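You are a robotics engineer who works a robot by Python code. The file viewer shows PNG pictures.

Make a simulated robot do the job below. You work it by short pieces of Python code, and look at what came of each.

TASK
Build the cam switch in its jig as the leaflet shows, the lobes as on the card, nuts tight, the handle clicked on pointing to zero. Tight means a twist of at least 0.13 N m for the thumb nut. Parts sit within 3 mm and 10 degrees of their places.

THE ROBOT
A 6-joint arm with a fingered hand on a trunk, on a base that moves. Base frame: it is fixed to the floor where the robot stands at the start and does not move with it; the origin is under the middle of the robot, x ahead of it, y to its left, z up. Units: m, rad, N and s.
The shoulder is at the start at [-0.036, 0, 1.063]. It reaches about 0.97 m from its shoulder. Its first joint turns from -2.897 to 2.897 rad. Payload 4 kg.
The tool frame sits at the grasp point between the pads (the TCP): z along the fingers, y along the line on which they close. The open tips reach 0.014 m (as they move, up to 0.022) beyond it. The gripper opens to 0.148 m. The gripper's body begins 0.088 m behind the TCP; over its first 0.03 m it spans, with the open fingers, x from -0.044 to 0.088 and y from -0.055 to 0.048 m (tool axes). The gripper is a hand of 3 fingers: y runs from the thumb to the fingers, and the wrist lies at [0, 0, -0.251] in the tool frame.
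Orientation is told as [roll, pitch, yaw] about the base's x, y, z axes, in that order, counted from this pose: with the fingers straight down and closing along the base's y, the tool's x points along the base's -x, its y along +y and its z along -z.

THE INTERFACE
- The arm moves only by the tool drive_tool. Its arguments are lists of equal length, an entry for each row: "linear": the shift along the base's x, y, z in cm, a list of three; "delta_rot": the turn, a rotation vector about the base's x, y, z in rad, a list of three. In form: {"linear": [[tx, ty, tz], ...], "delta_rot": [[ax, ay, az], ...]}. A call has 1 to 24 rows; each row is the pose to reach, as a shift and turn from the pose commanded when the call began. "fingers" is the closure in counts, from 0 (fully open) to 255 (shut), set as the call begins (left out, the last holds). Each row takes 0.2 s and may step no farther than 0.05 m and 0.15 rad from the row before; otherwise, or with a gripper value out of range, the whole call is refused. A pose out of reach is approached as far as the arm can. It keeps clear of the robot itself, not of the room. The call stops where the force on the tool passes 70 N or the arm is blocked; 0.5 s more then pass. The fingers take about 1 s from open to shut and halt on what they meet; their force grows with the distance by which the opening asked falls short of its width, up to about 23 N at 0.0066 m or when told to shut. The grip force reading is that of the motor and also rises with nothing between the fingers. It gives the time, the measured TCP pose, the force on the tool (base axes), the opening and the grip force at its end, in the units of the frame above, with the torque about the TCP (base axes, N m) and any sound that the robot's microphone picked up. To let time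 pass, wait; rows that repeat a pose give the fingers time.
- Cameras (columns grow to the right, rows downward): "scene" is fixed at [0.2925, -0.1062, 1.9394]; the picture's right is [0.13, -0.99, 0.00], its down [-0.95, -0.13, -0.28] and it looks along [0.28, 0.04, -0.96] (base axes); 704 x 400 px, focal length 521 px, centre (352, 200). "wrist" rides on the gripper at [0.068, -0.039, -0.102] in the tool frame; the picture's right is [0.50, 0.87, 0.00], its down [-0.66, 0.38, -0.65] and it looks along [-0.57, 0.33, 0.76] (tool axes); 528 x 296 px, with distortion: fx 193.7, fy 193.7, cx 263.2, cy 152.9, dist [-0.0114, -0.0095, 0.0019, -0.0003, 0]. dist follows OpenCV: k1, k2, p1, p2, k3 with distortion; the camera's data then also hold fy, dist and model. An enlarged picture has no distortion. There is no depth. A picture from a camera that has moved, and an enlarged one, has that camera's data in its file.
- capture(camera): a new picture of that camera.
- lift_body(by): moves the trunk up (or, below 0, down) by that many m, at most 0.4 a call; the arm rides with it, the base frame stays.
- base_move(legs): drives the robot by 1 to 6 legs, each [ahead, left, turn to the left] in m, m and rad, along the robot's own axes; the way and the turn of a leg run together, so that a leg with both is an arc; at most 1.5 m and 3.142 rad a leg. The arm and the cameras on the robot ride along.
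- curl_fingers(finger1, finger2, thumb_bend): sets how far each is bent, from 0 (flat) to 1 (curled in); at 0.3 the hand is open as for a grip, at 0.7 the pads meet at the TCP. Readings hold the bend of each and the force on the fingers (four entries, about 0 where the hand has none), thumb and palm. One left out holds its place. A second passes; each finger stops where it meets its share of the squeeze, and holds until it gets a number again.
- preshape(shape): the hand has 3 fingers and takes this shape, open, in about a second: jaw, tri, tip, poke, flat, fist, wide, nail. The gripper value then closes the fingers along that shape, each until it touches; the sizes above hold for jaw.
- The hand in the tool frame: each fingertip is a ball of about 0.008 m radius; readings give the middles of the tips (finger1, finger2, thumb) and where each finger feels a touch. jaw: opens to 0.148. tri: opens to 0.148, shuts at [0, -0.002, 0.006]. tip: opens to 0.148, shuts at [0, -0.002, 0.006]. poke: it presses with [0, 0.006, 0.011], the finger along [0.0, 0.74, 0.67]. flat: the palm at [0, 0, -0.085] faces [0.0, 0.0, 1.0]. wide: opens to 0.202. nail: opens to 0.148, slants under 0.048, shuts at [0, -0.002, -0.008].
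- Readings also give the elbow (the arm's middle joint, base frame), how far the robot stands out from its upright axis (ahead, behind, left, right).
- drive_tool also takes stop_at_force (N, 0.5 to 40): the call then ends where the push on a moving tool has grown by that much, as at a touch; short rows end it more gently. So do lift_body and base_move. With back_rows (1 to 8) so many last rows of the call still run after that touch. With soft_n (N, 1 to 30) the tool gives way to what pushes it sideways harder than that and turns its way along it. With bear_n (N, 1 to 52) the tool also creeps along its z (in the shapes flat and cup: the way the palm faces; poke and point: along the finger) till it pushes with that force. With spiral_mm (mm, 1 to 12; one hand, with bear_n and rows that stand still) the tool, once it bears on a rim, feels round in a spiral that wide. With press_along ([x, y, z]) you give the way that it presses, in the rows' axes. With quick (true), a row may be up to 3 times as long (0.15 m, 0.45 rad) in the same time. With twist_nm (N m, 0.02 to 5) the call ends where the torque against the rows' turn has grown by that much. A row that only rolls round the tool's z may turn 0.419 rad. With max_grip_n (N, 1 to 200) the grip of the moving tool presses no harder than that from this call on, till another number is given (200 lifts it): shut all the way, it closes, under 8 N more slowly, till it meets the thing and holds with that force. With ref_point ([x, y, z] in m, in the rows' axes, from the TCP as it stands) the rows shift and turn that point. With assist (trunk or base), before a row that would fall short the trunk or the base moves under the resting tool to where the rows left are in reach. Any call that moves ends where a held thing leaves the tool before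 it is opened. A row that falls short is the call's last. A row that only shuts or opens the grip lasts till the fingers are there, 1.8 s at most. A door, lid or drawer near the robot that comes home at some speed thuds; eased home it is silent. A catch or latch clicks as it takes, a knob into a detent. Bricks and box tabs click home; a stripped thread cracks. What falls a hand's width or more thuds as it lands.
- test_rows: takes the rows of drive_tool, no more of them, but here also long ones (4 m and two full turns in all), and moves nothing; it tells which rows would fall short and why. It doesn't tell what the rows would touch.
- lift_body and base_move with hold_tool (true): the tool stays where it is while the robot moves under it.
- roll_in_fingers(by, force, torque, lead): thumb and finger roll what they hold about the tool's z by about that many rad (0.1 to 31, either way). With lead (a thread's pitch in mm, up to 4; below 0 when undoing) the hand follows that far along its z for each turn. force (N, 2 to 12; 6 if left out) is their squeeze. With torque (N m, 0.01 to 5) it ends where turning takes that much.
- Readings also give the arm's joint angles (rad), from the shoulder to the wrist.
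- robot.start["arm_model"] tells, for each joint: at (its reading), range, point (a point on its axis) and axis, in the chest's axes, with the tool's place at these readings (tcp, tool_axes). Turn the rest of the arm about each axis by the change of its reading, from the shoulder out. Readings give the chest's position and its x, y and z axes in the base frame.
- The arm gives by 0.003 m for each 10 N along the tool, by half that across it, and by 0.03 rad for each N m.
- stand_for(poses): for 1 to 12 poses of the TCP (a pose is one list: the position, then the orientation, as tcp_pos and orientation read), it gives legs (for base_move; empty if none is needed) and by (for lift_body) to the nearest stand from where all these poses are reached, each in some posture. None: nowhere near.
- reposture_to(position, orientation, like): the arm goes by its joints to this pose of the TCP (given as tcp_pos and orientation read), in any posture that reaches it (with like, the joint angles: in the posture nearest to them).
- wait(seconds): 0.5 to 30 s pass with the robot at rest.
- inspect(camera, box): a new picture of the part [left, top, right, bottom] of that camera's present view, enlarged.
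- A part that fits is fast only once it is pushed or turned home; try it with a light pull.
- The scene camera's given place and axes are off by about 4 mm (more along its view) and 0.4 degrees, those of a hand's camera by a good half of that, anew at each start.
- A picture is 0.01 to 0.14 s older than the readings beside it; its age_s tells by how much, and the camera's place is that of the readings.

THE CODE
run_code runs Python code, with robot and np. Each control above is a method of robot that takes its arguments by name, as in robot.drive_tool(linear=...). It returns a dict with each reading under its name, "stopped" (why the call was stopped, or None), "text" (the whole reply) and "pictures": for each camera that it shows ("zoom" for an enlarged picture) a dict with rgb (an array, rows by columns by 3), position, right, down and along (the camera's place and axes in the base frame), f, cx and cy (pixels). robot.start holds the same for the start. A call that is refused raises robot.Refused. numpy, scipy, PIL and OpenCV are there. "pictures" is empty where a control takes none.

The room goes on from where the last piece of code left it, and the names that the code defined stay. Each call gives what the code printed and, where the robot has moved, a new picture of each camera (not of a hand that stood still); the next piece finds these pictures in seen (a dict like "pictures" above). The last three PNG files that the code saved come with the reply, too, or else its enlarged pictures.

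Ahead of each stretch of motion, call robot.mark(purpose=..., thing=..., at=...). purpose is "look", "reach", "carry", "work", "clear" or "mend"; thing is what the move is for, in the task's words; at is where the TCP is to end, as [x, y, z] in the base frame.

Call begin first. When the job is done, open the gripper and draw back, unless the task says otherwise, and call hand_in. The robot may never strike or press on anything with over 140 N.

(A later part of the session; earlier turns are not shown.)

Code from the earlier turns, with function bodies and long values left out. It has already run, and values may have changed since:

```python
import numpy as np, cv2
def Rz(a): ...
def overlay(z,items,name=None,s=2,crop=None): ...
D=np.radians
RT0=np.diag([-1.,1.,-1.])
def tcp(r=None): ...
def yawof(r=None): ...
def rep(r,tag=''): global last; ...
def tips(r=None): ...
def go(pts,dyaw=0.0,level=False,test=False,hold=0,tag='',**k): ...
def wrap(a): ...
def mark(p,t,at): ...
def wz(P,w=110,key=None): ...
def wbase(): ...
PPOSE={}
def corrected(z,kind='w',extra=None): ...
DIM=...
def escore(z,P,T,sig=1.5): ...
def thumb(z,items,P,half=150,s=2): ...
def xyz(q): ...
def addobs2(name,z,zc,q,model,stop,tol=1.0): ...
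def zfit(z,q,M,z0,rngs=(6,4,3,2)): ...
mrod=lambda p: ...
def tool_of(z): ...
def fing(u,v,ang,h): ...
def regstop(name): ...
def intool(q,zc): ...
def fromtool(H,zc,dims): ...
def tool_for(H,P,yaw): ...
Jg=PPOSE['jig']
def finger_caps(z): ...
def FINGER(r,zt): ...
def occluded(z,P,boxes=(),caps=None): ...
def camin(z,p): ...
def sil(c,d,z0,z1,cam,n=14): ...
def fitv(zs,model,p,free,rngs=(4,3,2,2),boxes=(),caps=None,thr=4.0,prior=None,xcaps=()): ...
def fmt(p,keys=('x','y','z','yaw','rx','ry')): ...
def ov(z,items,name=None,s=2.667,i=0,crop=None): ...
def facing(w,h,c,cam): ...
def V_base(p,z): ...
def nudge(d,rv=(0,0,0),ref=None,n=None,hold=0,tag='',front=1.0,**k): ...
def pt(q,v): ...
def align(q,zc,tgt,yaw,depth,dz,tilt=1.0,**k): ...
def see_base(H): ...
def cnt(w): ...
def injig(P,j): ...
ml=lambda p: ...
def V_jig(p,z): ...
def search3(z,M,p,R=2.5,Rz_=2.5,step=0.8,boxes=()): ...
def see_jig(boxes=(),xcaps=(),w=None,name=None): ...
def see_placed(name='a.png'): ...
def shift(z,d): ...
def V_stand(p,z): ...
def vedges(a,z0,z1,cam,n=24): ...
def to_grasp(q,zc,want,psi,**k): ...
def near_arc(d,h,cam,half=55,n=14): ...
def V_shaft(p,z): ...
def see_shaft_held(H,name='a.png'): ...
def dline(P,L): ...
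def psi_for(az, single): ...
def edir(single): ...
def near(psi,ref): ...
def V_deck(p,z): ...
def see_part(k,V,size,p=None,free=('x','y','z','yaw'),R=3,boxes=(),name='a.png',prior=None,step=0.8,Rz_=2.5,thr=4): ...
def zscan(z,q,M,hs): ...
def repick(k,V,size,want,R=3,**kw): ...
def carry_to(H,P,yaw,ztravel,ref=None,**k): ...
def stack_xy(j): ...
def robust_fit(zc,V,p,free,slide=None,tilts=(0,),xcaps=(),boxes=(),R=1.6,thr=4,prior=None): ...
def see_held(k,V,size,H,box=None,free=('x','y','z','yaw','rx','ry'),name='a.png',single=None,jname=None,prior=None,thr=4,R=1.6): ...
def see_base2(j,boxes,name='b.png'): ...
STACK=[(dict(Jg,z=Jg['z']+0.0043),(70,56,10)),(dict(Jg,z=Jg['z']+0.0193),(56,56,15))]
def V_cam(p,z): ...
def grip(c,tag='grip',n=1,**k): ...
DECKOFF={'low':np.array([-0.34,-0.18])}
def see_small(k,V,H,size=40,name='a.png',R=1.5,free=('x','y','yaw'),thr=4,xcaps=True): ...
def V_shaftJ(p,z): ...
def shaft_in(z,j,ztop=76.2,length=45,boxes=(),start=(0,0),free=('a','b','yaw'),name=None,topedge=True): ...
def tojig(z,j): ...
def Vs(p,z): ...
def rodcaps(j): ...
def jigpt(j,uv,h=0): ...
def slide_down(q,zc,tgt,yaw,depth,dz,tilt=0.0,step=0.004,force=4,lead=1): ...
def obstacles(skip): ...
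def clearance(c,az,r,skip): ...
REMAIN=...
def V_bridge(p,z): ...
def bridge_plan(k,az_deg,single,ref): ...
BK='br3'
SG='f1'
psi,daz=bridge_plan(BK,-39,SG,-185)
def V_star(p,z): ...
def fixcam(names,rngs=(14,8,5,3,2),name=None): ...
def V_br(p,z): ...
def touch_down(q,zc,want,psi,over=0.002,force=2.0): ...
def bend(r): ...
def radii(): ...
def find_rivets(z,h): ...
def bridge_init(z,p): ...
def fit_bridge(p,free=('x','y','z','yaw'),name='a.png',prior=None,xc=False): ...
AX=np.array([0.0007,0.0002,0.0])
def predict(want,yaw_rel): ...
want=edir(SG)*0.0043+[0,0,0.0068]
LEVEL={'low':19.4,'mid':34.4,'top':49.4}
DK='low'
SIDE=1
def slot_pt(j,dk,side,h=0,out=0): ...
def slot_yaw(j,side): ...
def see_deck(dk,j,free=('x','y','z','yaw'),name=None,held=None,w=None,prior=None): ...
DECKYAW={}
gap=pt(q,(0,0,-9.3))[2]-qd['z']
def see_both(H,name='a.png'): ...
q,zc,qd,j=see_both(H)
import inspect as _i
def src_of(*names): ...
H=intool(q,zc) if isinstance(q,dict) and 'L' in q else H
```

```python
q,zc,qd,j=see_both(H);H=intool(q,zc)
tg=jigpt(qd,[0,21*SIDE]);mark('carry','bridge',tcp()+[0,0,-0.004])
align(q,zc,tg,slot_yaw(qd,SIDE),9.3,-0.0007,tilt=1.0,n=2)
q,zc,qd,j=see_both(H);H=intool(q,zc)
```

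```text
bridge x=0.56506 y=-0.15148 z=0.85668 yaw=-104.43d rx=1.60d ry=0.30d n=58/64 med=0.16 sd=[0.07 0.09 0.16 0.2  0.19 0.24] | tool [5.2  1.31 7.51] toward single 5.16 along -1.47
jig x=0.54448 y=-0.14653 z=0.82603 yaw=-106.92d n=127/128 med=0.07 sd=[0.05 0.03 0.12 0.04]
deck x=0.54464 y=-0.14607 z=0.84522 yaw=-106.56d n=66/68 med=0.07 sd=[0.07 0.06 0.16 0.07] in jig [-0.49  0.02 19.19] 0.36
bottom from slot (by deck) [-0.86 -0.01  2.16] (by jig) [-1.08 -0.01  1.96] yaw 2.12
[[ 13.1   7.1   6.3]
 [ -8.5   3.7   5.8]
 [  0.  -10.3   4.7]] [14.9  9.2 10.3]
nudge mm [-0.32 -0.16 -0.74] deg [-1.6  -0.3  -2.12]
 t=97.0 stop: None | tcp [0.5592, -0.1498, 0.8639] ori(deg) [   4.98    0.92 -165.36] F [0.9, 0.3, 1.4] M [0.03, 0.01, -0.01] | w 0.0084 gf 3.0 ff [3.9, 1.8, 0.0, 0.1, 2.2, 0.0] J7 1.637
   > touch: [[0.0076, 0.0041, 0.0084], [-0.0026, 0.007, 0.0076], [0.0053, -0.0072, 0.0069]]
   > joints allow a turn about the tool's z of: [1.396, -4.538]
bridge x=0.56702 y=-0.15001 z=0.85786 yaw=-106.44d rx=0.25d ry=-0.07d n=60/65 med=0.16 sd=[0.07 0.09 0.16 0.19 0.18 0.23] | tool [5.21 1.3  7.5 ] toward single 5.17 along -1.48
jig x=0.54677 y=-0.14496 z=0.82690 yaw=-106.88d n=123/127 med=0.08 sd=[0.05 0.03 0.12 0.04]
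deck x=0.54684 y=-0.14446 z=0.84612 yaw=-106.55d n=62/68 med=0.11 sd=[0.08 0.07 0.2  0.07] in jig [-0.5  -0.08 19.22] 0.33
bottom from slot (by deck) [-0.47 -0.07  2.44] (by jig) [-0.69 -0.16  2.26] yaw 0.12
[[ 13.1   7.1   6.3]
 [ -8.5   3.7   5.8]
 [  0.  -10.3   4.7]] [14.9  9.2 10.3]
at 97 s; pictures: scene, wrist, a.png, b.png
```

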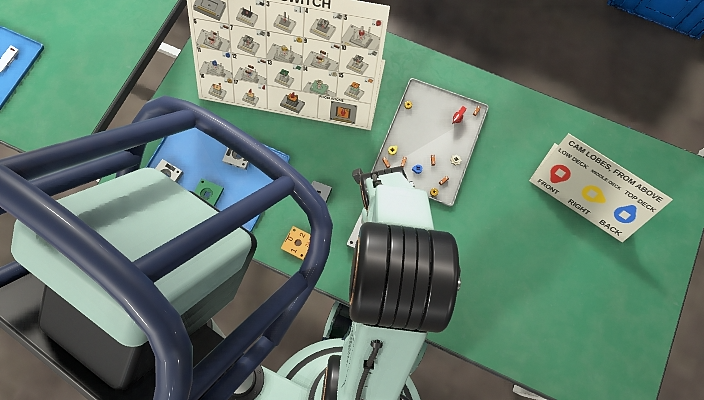

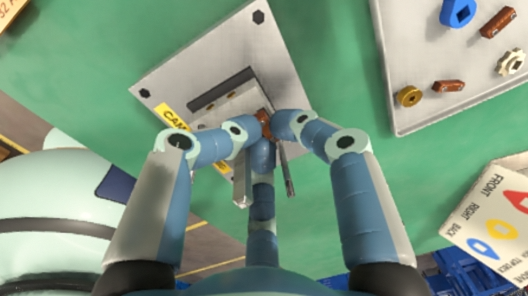

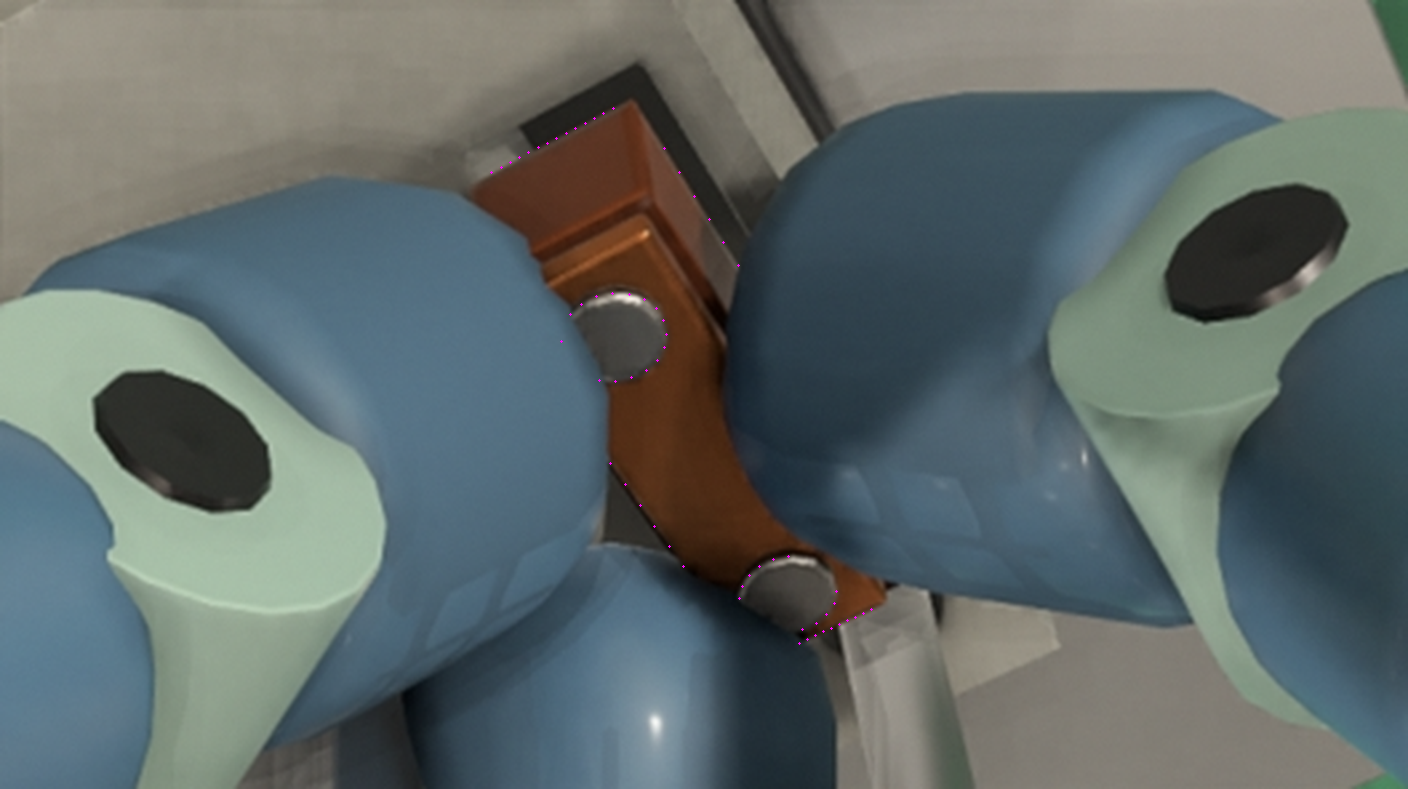

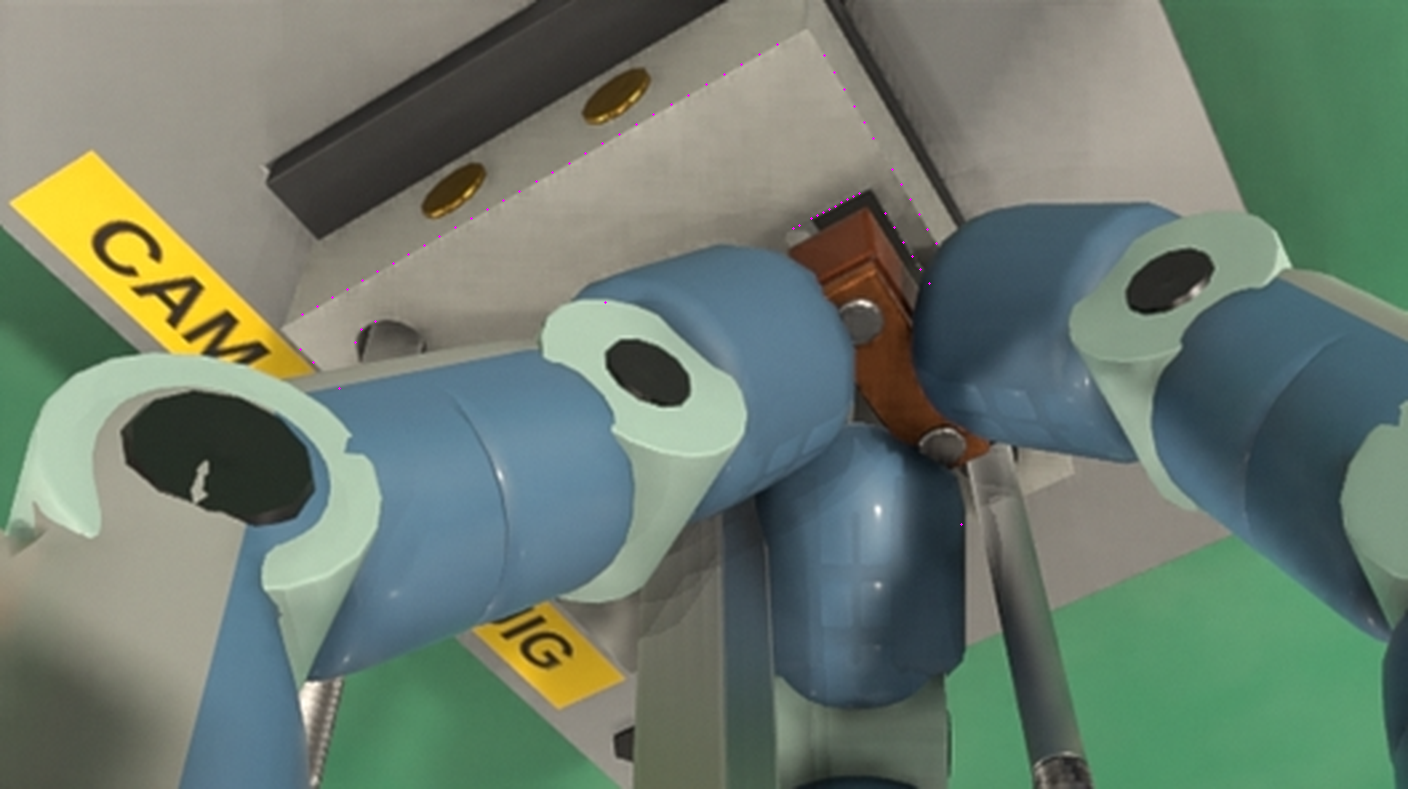

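```python
def tip_low(zc,ref):
    Rt,Ot=tool_of(zc);return np.round([((Ot+Rt@t/1000)[2]-ref)*1000-8.0 for t in tips()],2)
print('tips over deck',tip_low(zc,qd['z']))
slide_down(q,zc,jigpt(qd,[0,21*SIDE]),slot_yaw(qd,SIDE),9.3,-0.0045,step=0.0015,force=2.5,lead=1)
q,zc,qd,j=see_both(H);H=intool(q,zc);print('tips over deck',tip_low(zc,qd['z']))
```

```text
tips over deck [5.56 5.41 5.43]
side mm [-0.06 -0.46  0.  ] deg [-0.    0.   -0.12]
 t=98.1 stop: None | tcp [0.5587, -0.1512, 0.8596] ori(deg) [   4.98    0.92 -165.36] F [0.4, -0.9, 0.9] M [0.01, 0.0, 0.03] | w 0.0077 gf 2.7 ff [3.7, 1.5, 0.0, 0.0, 2.6, 0.0] J7 1.644
   > touch: [[0.0072, 0.0029, 0.0077], [-0.0046, 0.0069, 0.0063], [0.0051, -0.0068, 0.0082]]
   > joints allow a turn about the tool's z of: [1.396, -4.538]
bridge x=0.56593 y=-0.15203 z=0.85188 yaw=-108.17d rx=-0.75d ry=-0.38d n=53/57 med=0.23 sd=[0.1  0.12 0.21 0.21 0.27 0.53] | tool [4.62 1.42 8.32] toward single 4.71 along -1.08
jig x=0.54589 y=-0.14643 z=0.82562 yaw=-106.84d n=123/129 med=0.08 sd=[0.05 0.03 0.13 0.04]
deck x=0.54614 y=-0.14571 z=0.84471 yaw=-106.15d n=67/72 med=0.08 sd=[0.09 0.07 0.21 0.07] in jig [-0.76  0.02 19.09] 0.69
bottom from slot (by deck) [ 0.66 -0.13 -2.13] (by jig) [ 0.05 -0.11 -2.44] yaw -2.01
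[[ 11.8   6.8   7. ]
 [ -8.6   4.1   5.2]
 [  0.  -10.3   4.7]] [13.6  9.5 10.3]
tips over deck [1.06 2.3  1.69]
at 98 s; pictures: scene, wrist, a.png, b.png
```

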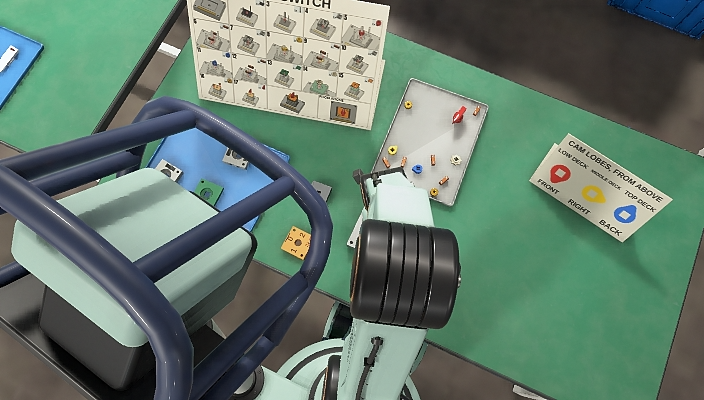

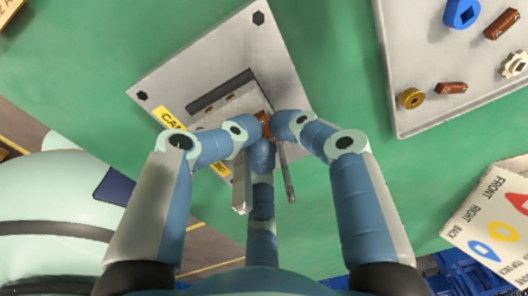

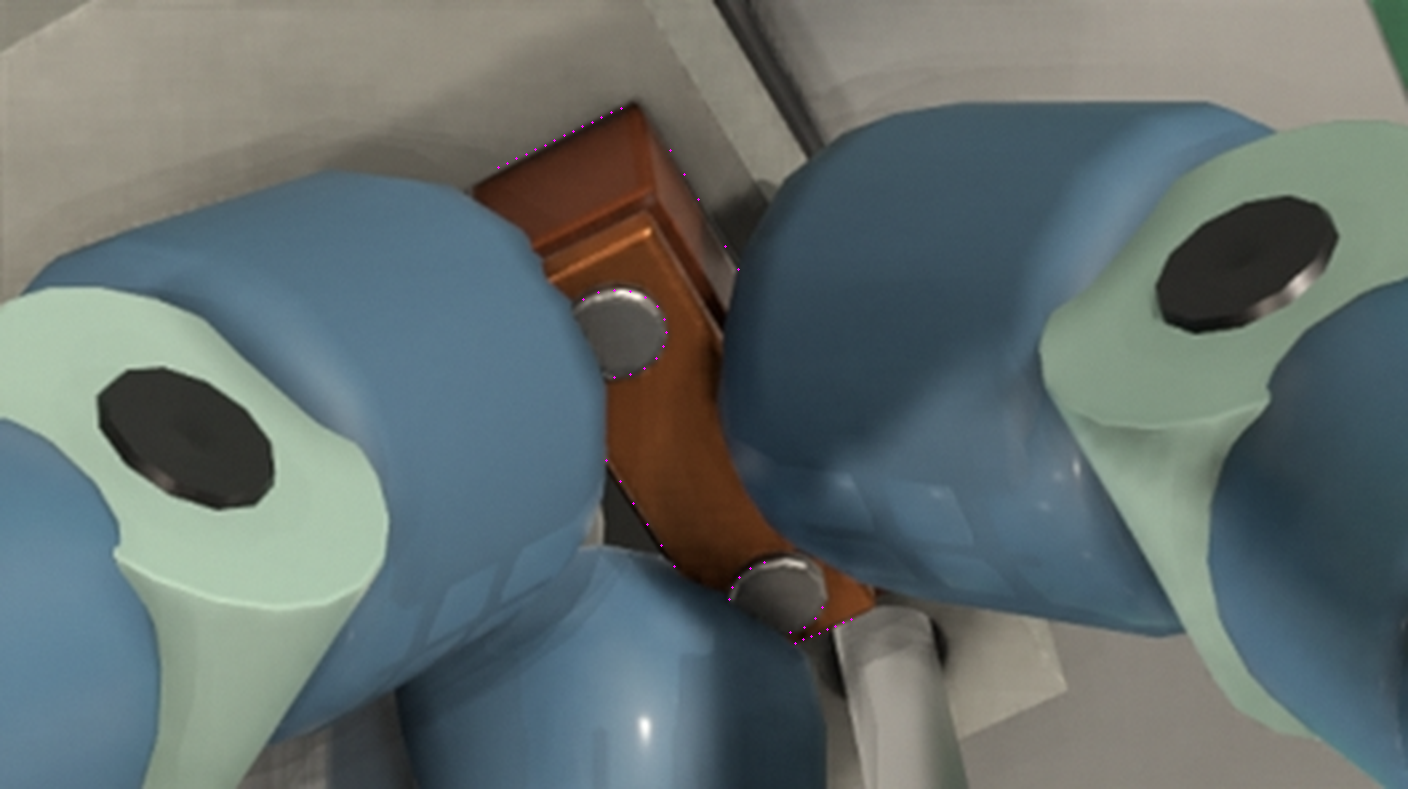

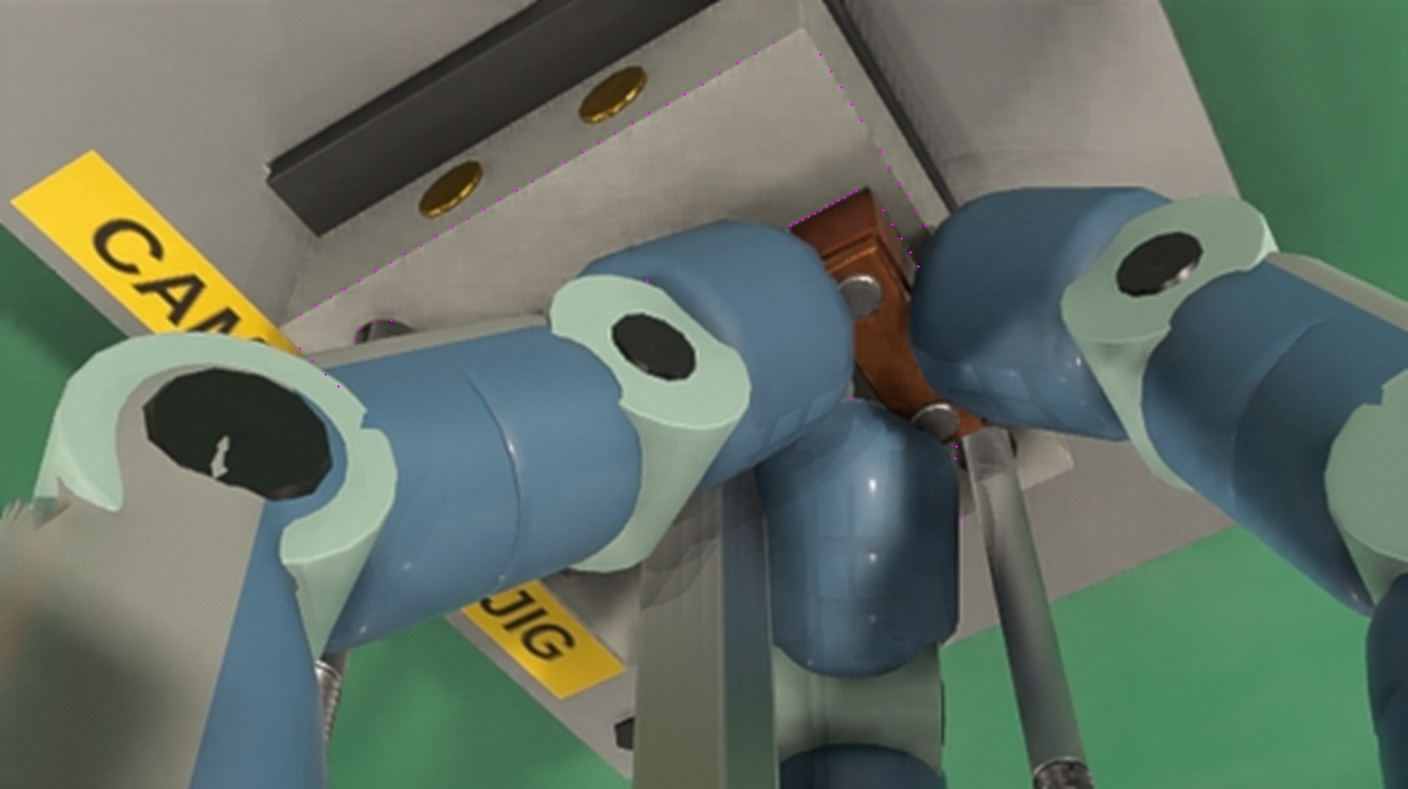

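```python
mark('clear','bridge',tcp()+[0,0,0.065])
grip(cnt(0.018),n=2)
print(tips(),radii())
zc=corrected(wz(pt(q,(0,0,-5)),88));overlay(zc,[],'a.png',s=2)
```

```text
grip t=99.6 stop: None | tcp [0.5586, -0.1513, 0.8598] ori(deg) [   4.98    0.92 -165.36] F [0.3, -0.2, 1.4] M [0.04, -0.04, 0.01] | w 0.0169 gf 0.1 ff [0.1, 0.0, 0.1, 0.0, 1.9, 0.1] J7 1.642
   > mean force: [0.06, -0.41, 1.01]
   > touch: [-, -, [0.0012, -0.0151, 0.0136]]
   > joints allow a turn about the tool's z of: [1.396, -4.538]
[[ 15.5   8.9   7. ]
 [-13.5   6.1   4.9]
 [  0.8 -14.6   6.1]] [17.9 14.7 14.6]
at 100 s; pictures: scene, wrist, a.png
```

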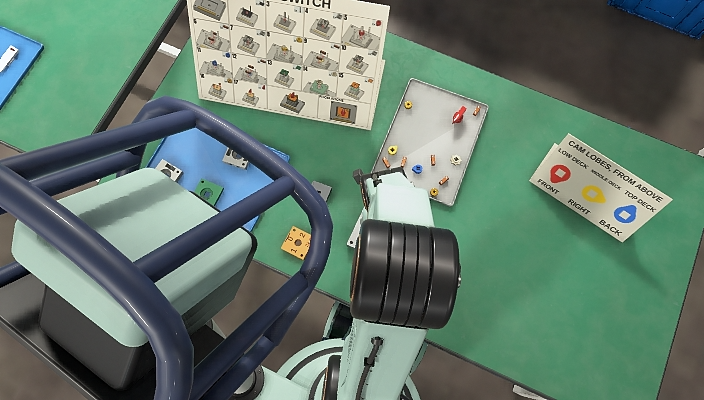

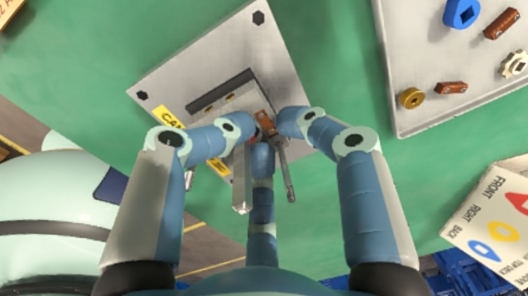

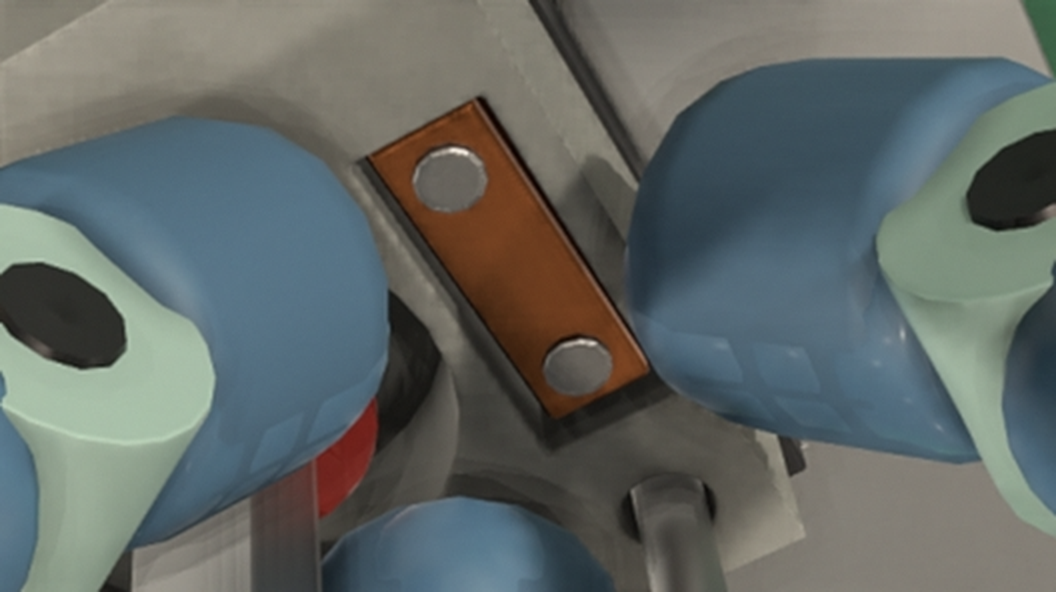

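```python
import linecache
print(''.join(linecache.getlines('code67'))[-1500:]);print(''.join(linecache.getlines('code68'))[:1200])
REMAIN.remove('br3')
for k,azd in(('br2',81),('br4',100),('br5',-133),('br1',126)):
    p=PPOSE[k];psi,dz_=bridge_plan(k,azd,'f1',-69);az=p['yaw']+dz_;c=xyz(p)[:2]-0.0044*np.array([np.cos(az),np.sin(az)])
    print(k,fmt(p),np.degrees(psi),np.degrees(dz_),clearance(c,az+D(np.array([0,120,240])),19.5,k))
```

```text
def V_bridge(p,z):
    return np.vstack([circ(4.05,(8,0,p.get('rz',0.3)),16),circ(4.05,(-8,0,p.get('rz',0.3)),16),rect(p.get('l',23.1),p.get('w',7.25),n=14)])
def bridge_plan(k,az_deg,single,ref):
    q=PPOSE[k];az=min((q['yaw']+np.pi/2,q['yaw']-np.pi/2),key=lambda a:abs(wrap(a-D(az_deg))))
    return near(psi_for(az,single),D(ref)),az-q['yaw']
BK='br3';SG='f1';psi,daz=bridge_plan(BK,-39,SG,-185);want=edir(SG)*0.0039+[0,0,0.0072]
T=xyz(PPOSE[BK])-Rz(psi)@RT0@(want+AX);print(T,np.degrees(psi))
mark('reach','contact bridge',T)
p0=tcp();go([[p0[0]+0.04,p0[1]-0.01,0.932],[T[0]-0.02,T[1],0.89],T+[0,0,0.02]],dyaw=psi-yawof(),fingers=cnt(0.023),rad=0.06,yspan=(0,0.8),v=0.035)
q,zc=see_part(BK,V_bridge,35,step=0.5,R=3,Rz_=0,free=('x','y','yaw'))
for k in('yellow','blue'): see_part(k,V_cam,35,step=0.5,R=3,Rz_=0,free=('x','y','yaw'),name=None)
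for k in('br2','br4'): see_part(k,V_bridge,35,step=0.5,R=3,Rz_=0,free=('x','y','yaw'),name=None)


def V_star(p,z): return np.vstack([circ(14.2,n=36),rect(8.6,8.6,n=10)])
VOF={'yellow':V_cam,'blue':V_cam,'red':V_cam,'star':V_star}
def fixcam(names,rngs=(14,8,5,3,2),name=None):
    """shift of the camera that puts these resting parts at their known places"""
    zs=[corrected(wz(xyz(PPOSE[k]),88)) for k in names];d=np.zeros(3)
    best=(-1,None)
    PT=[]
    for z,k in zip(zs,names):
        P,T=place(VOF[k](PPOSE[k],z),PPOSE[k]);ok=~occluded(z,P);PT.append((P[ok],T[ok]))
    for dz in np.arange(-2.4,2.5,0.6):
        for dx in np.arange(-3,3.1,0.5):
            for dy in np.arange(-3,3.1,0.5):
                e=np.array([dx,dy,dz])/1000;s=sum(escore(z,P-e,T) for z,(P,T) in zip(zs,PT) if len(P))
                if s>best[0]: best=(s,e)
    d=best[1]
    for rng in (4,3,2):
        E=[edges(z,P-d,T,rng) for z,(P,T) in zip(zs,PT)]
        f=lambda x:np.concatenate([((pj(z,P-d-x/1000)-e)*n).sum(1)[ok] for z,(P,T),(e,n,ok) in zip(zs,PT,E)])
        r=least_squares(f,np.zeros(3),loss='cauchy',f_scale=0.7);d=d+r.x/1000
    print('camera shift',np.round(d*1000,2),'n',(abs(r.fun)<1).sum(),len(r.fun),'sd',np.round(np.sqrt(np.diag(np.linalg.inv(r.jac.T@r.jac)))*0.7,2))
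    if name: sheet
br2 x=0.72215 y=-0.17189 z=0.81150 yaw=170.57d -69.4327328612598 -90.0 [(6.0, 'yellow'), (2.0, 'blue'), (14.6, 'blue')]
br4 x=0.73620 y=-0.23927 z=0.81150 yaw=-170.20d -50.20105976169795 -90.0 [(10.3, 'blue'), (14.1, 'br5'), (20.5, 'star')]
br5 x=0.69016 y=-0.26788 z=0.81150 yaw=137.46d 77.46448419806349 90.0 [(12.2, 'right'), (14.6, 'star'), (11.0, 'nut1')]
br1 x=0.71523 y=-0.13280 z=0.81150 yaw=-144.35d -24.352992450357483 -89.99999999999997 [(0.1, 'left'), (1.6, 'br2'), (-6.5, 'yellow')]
at 100 s; pictures: none, as the robot has not moved
```

```python
def goto_bridge(k,azd,single,ref,up=0.02,opening=0.023,ztr=0.932):
    global BK,SG,daz,want
    BK=k;SG=single;psi,daz=bridge_plan(k,azd,single,ref);want=edir(SG)*0.0043+[0,0,0.0068]
    T=xyz(PPOSE[k])-Rz(psi)@RT0@(want+AX);print(T,np.degrees(psi));p0=tcp()
    mark('reach','contact bridge',T)
    cur=near(yawof(),D(CURPSI))
    go([[p0[0],p0[1],ztr+0.012],[T[0]-0.02,T[1],0.9],T+[0,0,up]],dyaw=psi-cur,level=True,fingers=cnt(opening),rad=0.03,yspan=(0.25,0.9),v=0.035)
CURPSI=-165
goto_bridge('br2',81,'f1',-69)
q,zc=fit_bridge(PPOSE[BK],free=('x','y','yaw'))
dc=fixcam(['yellow','blue','star'],name='b.png')
```

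```text
[ 0.7215 -0.1769  0.8183] -69.4327328612598
 t=104.1 stop: None | tcp [0.7205, -0.1766, 0.8383] ori(deg) [  0.29   0.   -69.1 ] F [0.8, -0.1, 1.0] M [0.02, 0.04, 0.0] | w 0.0228 gf 0.1 ff [0.0, 0.0, 0.0, 0.0, 0.0, 0.1] J7 -0.403
   > joints allow a turn about the tool's z of: [3.316, -2.618]
bridge x=0.72182 y=-0.17307 z=0.81150 yaw=170.53d n=55/75 med=0.50 sd=[0.03 0.02 0.2 ] | tool [ 4.23  2.77 28.71] toward single 5.05 along 0.28
camera shift [1.31 0.4  1.91] n 15 22 sd [0.09 0.06 0.13]
at 104 s; pictures: scene, wrist, a.png, b.png
```

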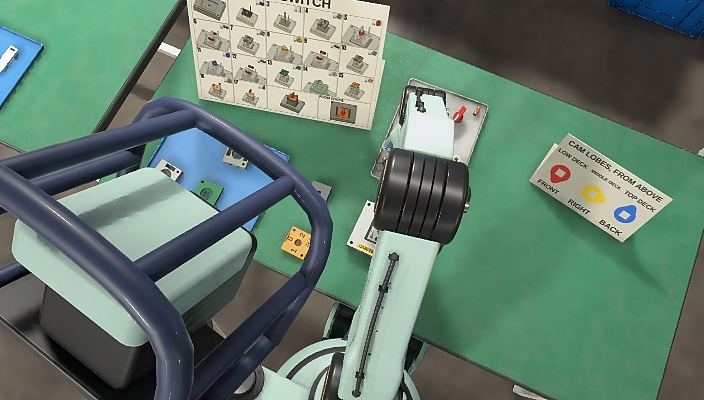

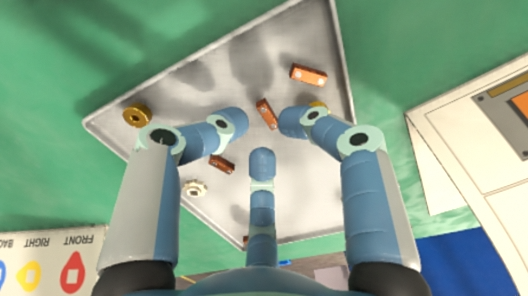

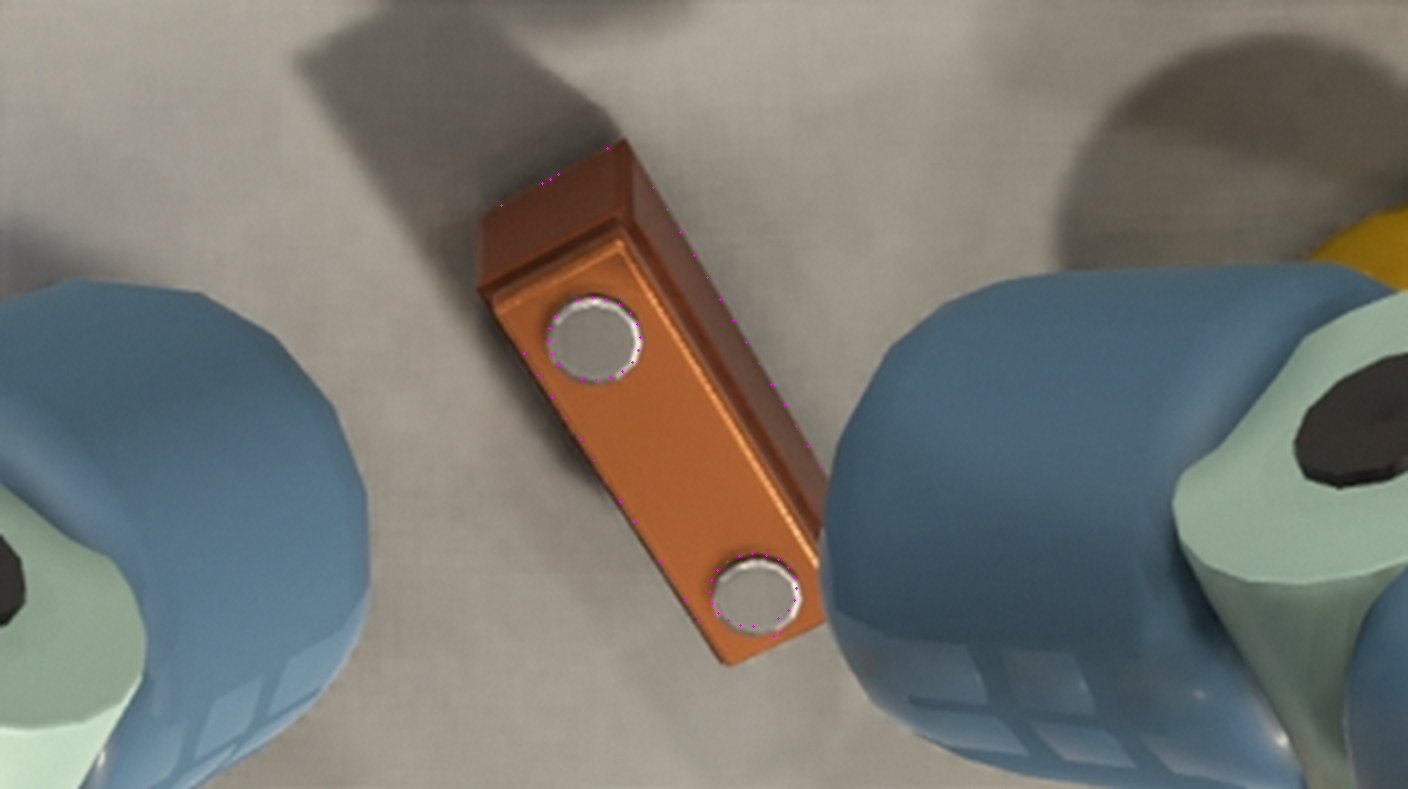

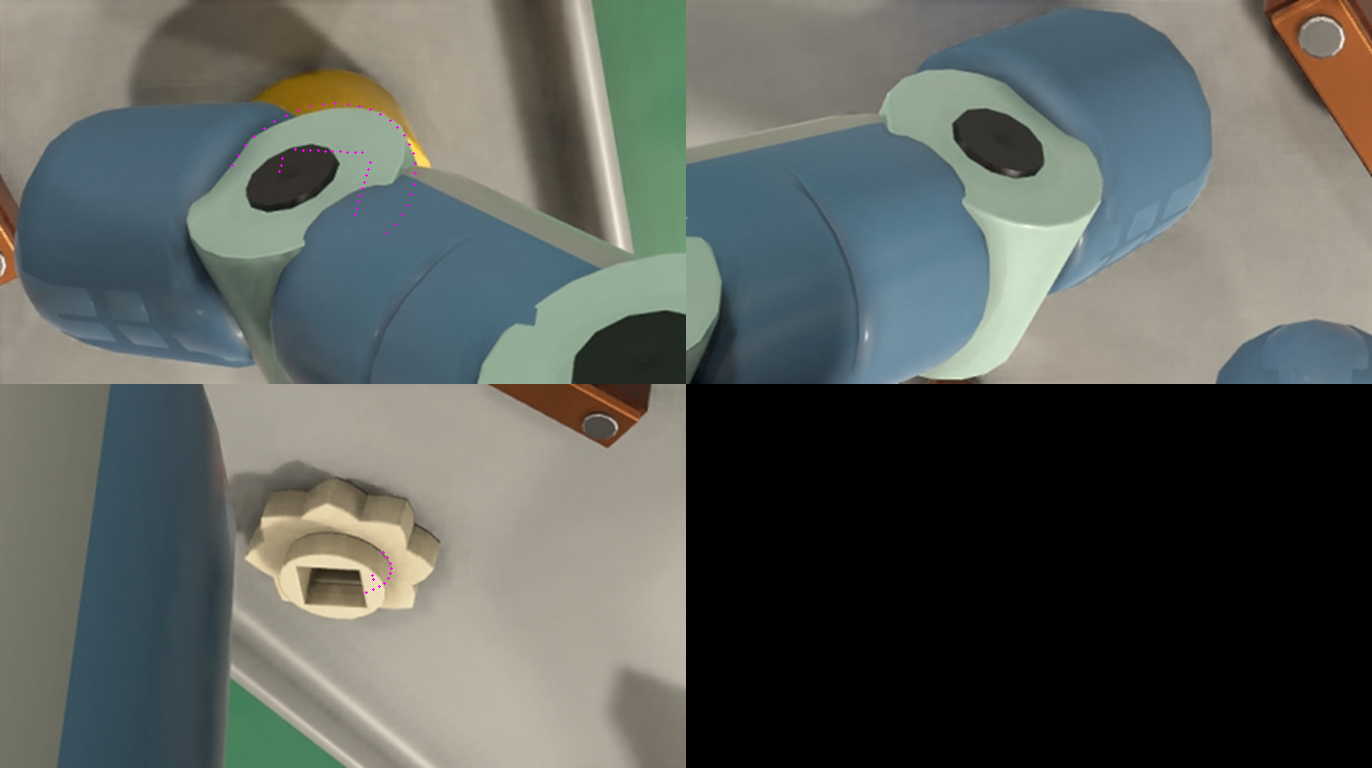

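```python
q,zc=fit_bridge(q)
qa,za=fit_bridge(PPOSE['br1'],name='b.png');print((xyz(qa)-xyz(PPOSE['br1']))*1000,(xyz(q)-xyz(PPOSE['br2']))*1000)
qb,zb=fit_bridge(PPOSE['br4'],name=None);print((xyz(qb)-xyz(PPOSE['br4']))*1000)
```

```text
bridge x=0.72062 y=-0.17215 z=0.81449 yaw=170.48d n=70/79 med=0.18 sd=[0.1  0.07 0.2  0.13] | tool [ 5.51  1.99 25.71] toward single 5.77 along -1.03
bridge x=0.71521 y=-0.13229 z=0.81090 yaw=-144.49d n=65/73 med=0.17 sd=[0.13 0.01 0.26 0.11] | tool [44.71 11.01 29.33] toward single 44.22 along -12.81
[-0.0181  0.5043 -0.6001] [-1.5294 -0.2568  2.9925]
bridge x=0.73546 y=-0.24033 z=0.81344 yaw=-170.11d n=61/68 med=0.20 sd=[0.31 0.42 0.47 0.22] | tool [-63.5   -8.27  26.75] toward single -59.13 along 24.59
[-0.7389 -1.0528  1.9421]
at 104 s; pictures: a.png, b.png
```

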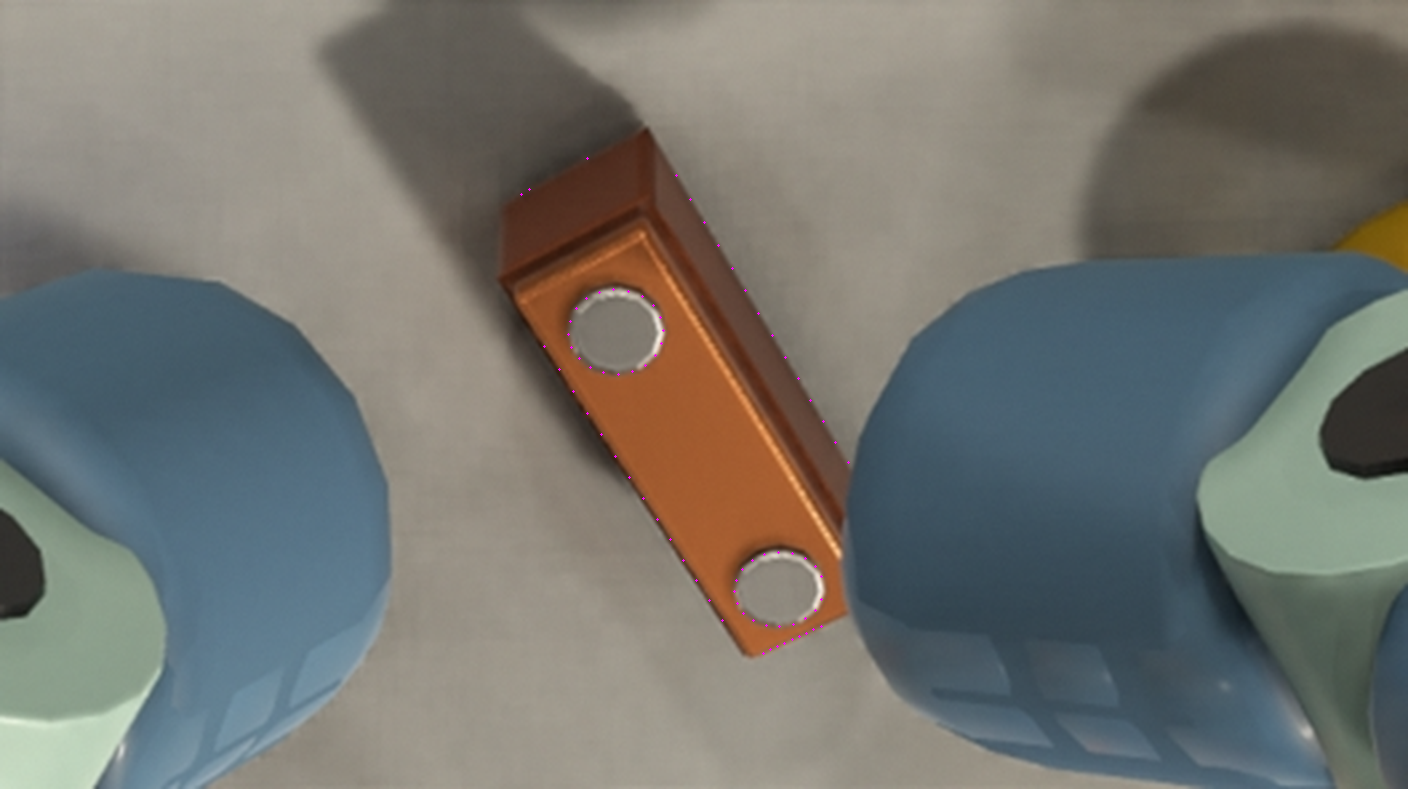

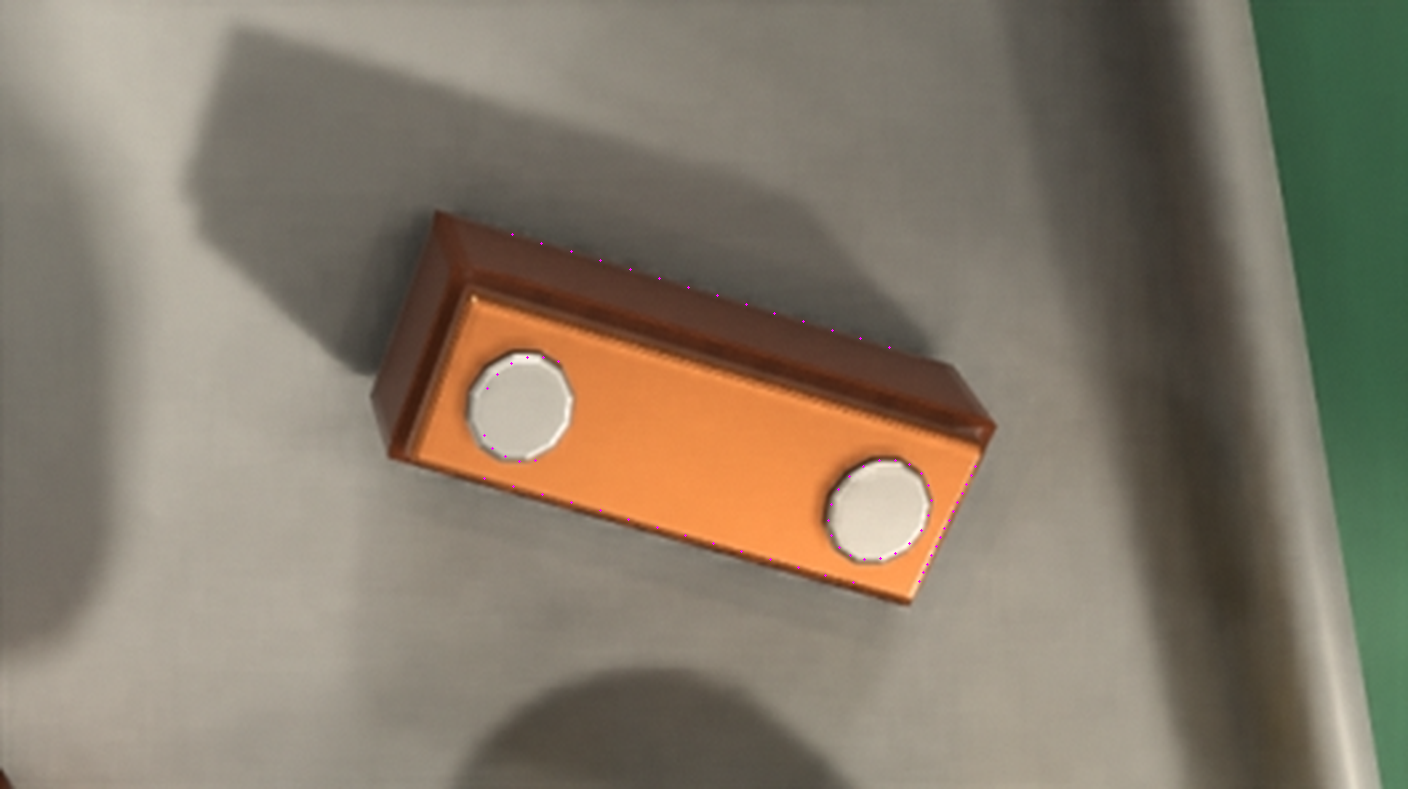

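```python
q,zc=fit_bridge(dict(q,z=0.8127),free=('x','y','yaw'),name=None)
to_grasp(q,zc,want+[0,0,0.0003],near(psi_for(q['yaw']+daz,SG),yawof()),n=5,front=0.4,stop_at_force=2.5)
q,zc=fit_bridge(predict(want,q['yaw']));print('want',(want+AX)*1000,np.degrees(wrap(psi_for(q['yaw']+daz,SG)-yawof())));print(tips())
```

```text
bridge x=0.72154 y=-0.17273 z=0.81270 yaw=170.85d n=60/77 med=0.44 sd=[0.04 0.02 0.16] | tool [ 4.64  2.63 27.51] toward single 5.34 along -0.04
nudge mm [  0.37   0.34 -20.39] deg [-0.09  0.35  0.13]
 t=105.9 stop: stopped in row 5: the force on the tool changed by as much as was asked; the commanded pose now lies on the row's line, as far along as the tool got | tcp [0.7216, -0.1774, 0.819] ori(deg) [ -0.11   0.06 -69.33] F [0.5, 0.5, 0.1] M [0.01, -0.01, 0.01] | w 0.0231 gf 0.1 ff [0.0, 0.1, 0.1, 0.0, 0.3, 0.0] J7 -0.398
   > joints allow a turn about the tool's z of: [3.316, -2.618]
   > stopped in row 5: the force on the tool changed by as much as was asked; the commanded pose now lies on the row's line, as far along as the tool got
bridge x=0.72204 y=-0.17211 z=0.81285 yaw=170.47d n=78/78 med=0.20 sd=[0.1  0.07 0.17 0.12] | tool [5.56 1.76 6.1 ] toward single 5.69 along -1.25
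want [4.4239 2.35   6.8   ] -0.19840758810051332
[[ 16.7  10.1   6.1]
 [-16.9  10.    6.3]
 [ -0.3 -19.9   6.3]]
at 106 s; pictures: scene, wrist, a.png
```

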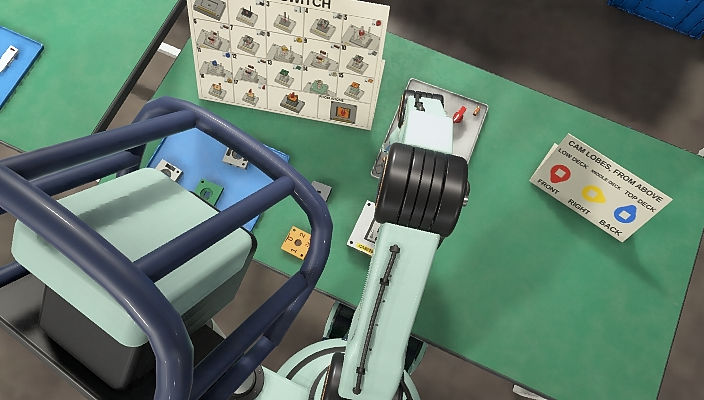

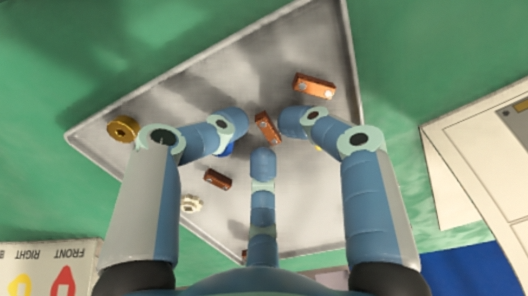

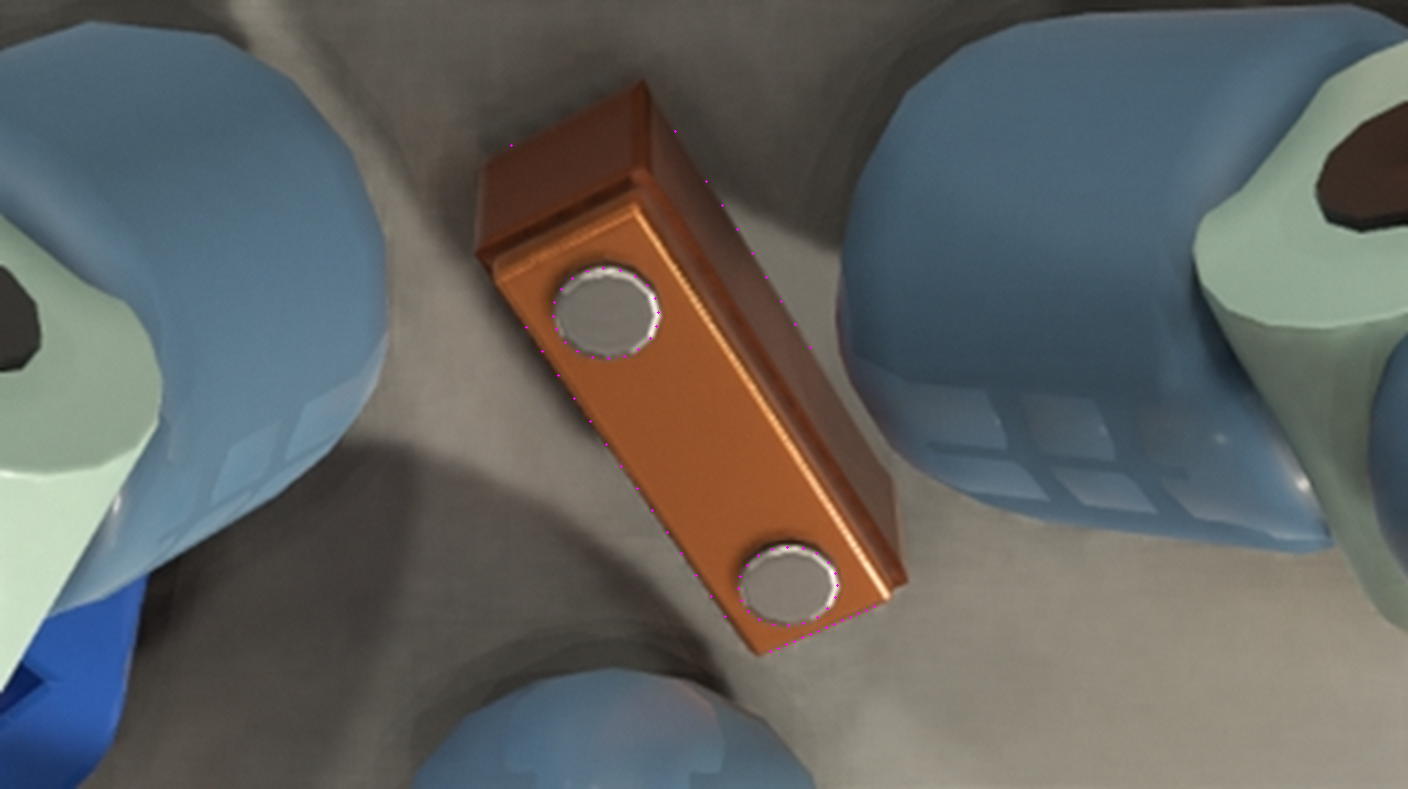

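```python
def close_on(q,zc,want,force=4,up=0.0003,n=6):
    Rt,Ot=tool_of(zc);d=xyz(q)-Rt@(np.array(want)+AX)-Ot;d[2]=up
    if np.linalg.norm(d[:2])<0.0005: d[:2]=0
    print('shift',d*1000)
    rep(robot.drive_tool(linear=[[float(a*100) for a in d]]*n,delta_rot=[[0,0,0]]*n,fingers=255,max_grip_n=force),'grip');print(tips(),radii())
    q2=dict(q);q2['x']-=d[0];q2['y']-=d[1];q2['z']-=d[2];return intool(q2,zc)
H=close_on(q,zc,want)
q,zc=fit_bridge(H,free=('x','y','z','yaw','rx','ry'),prior={'rx':0.1,'ry':0.1})
```

```text
shift [-0.9479  0.8533  0.3   ]
grip t=107.5 stop: None | tcp [0.7214, -0.1759, 0.8195] ori(deg) [ -0.11   0.06 -69.33] F [-0.3, -0.1, 2.5] M [0.0, 0.01, 0.01] | w 0.0056 gf 4.2 ff [5.7, 2.7, 0.0, 0.1, 3.1, 0.1] J7 -0.396
   > mean force: [-0.43, 0.06, 1.43]
   > touch: [[0.007, 0.0046, 0.0086], [-0.0031, 0.0066, 0.0067], [0.0041, -0.0063, 0.0066]]
   > joints allow a turn about the tool's z of: [3.316, -2.618]
[[12.8  6.3  7.3]
 [-7.5  3.7  5.3]
 [ 0.1 -8.7  5.5]] [14.2  8.3  8.7]
bridge x=0.72226 y=-0.17037 z=0.81265 yaw=167.91d rx=1.87d ry=-0.05d n=42/53 med=0.28 sd=[0.2  0.14 0.35 0.19 0.38 0.36] | tool [4.88 2.78 6.51] toward single 5.62 along -0.03
at 108 s; pictures: scene, wrist, a.png
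```

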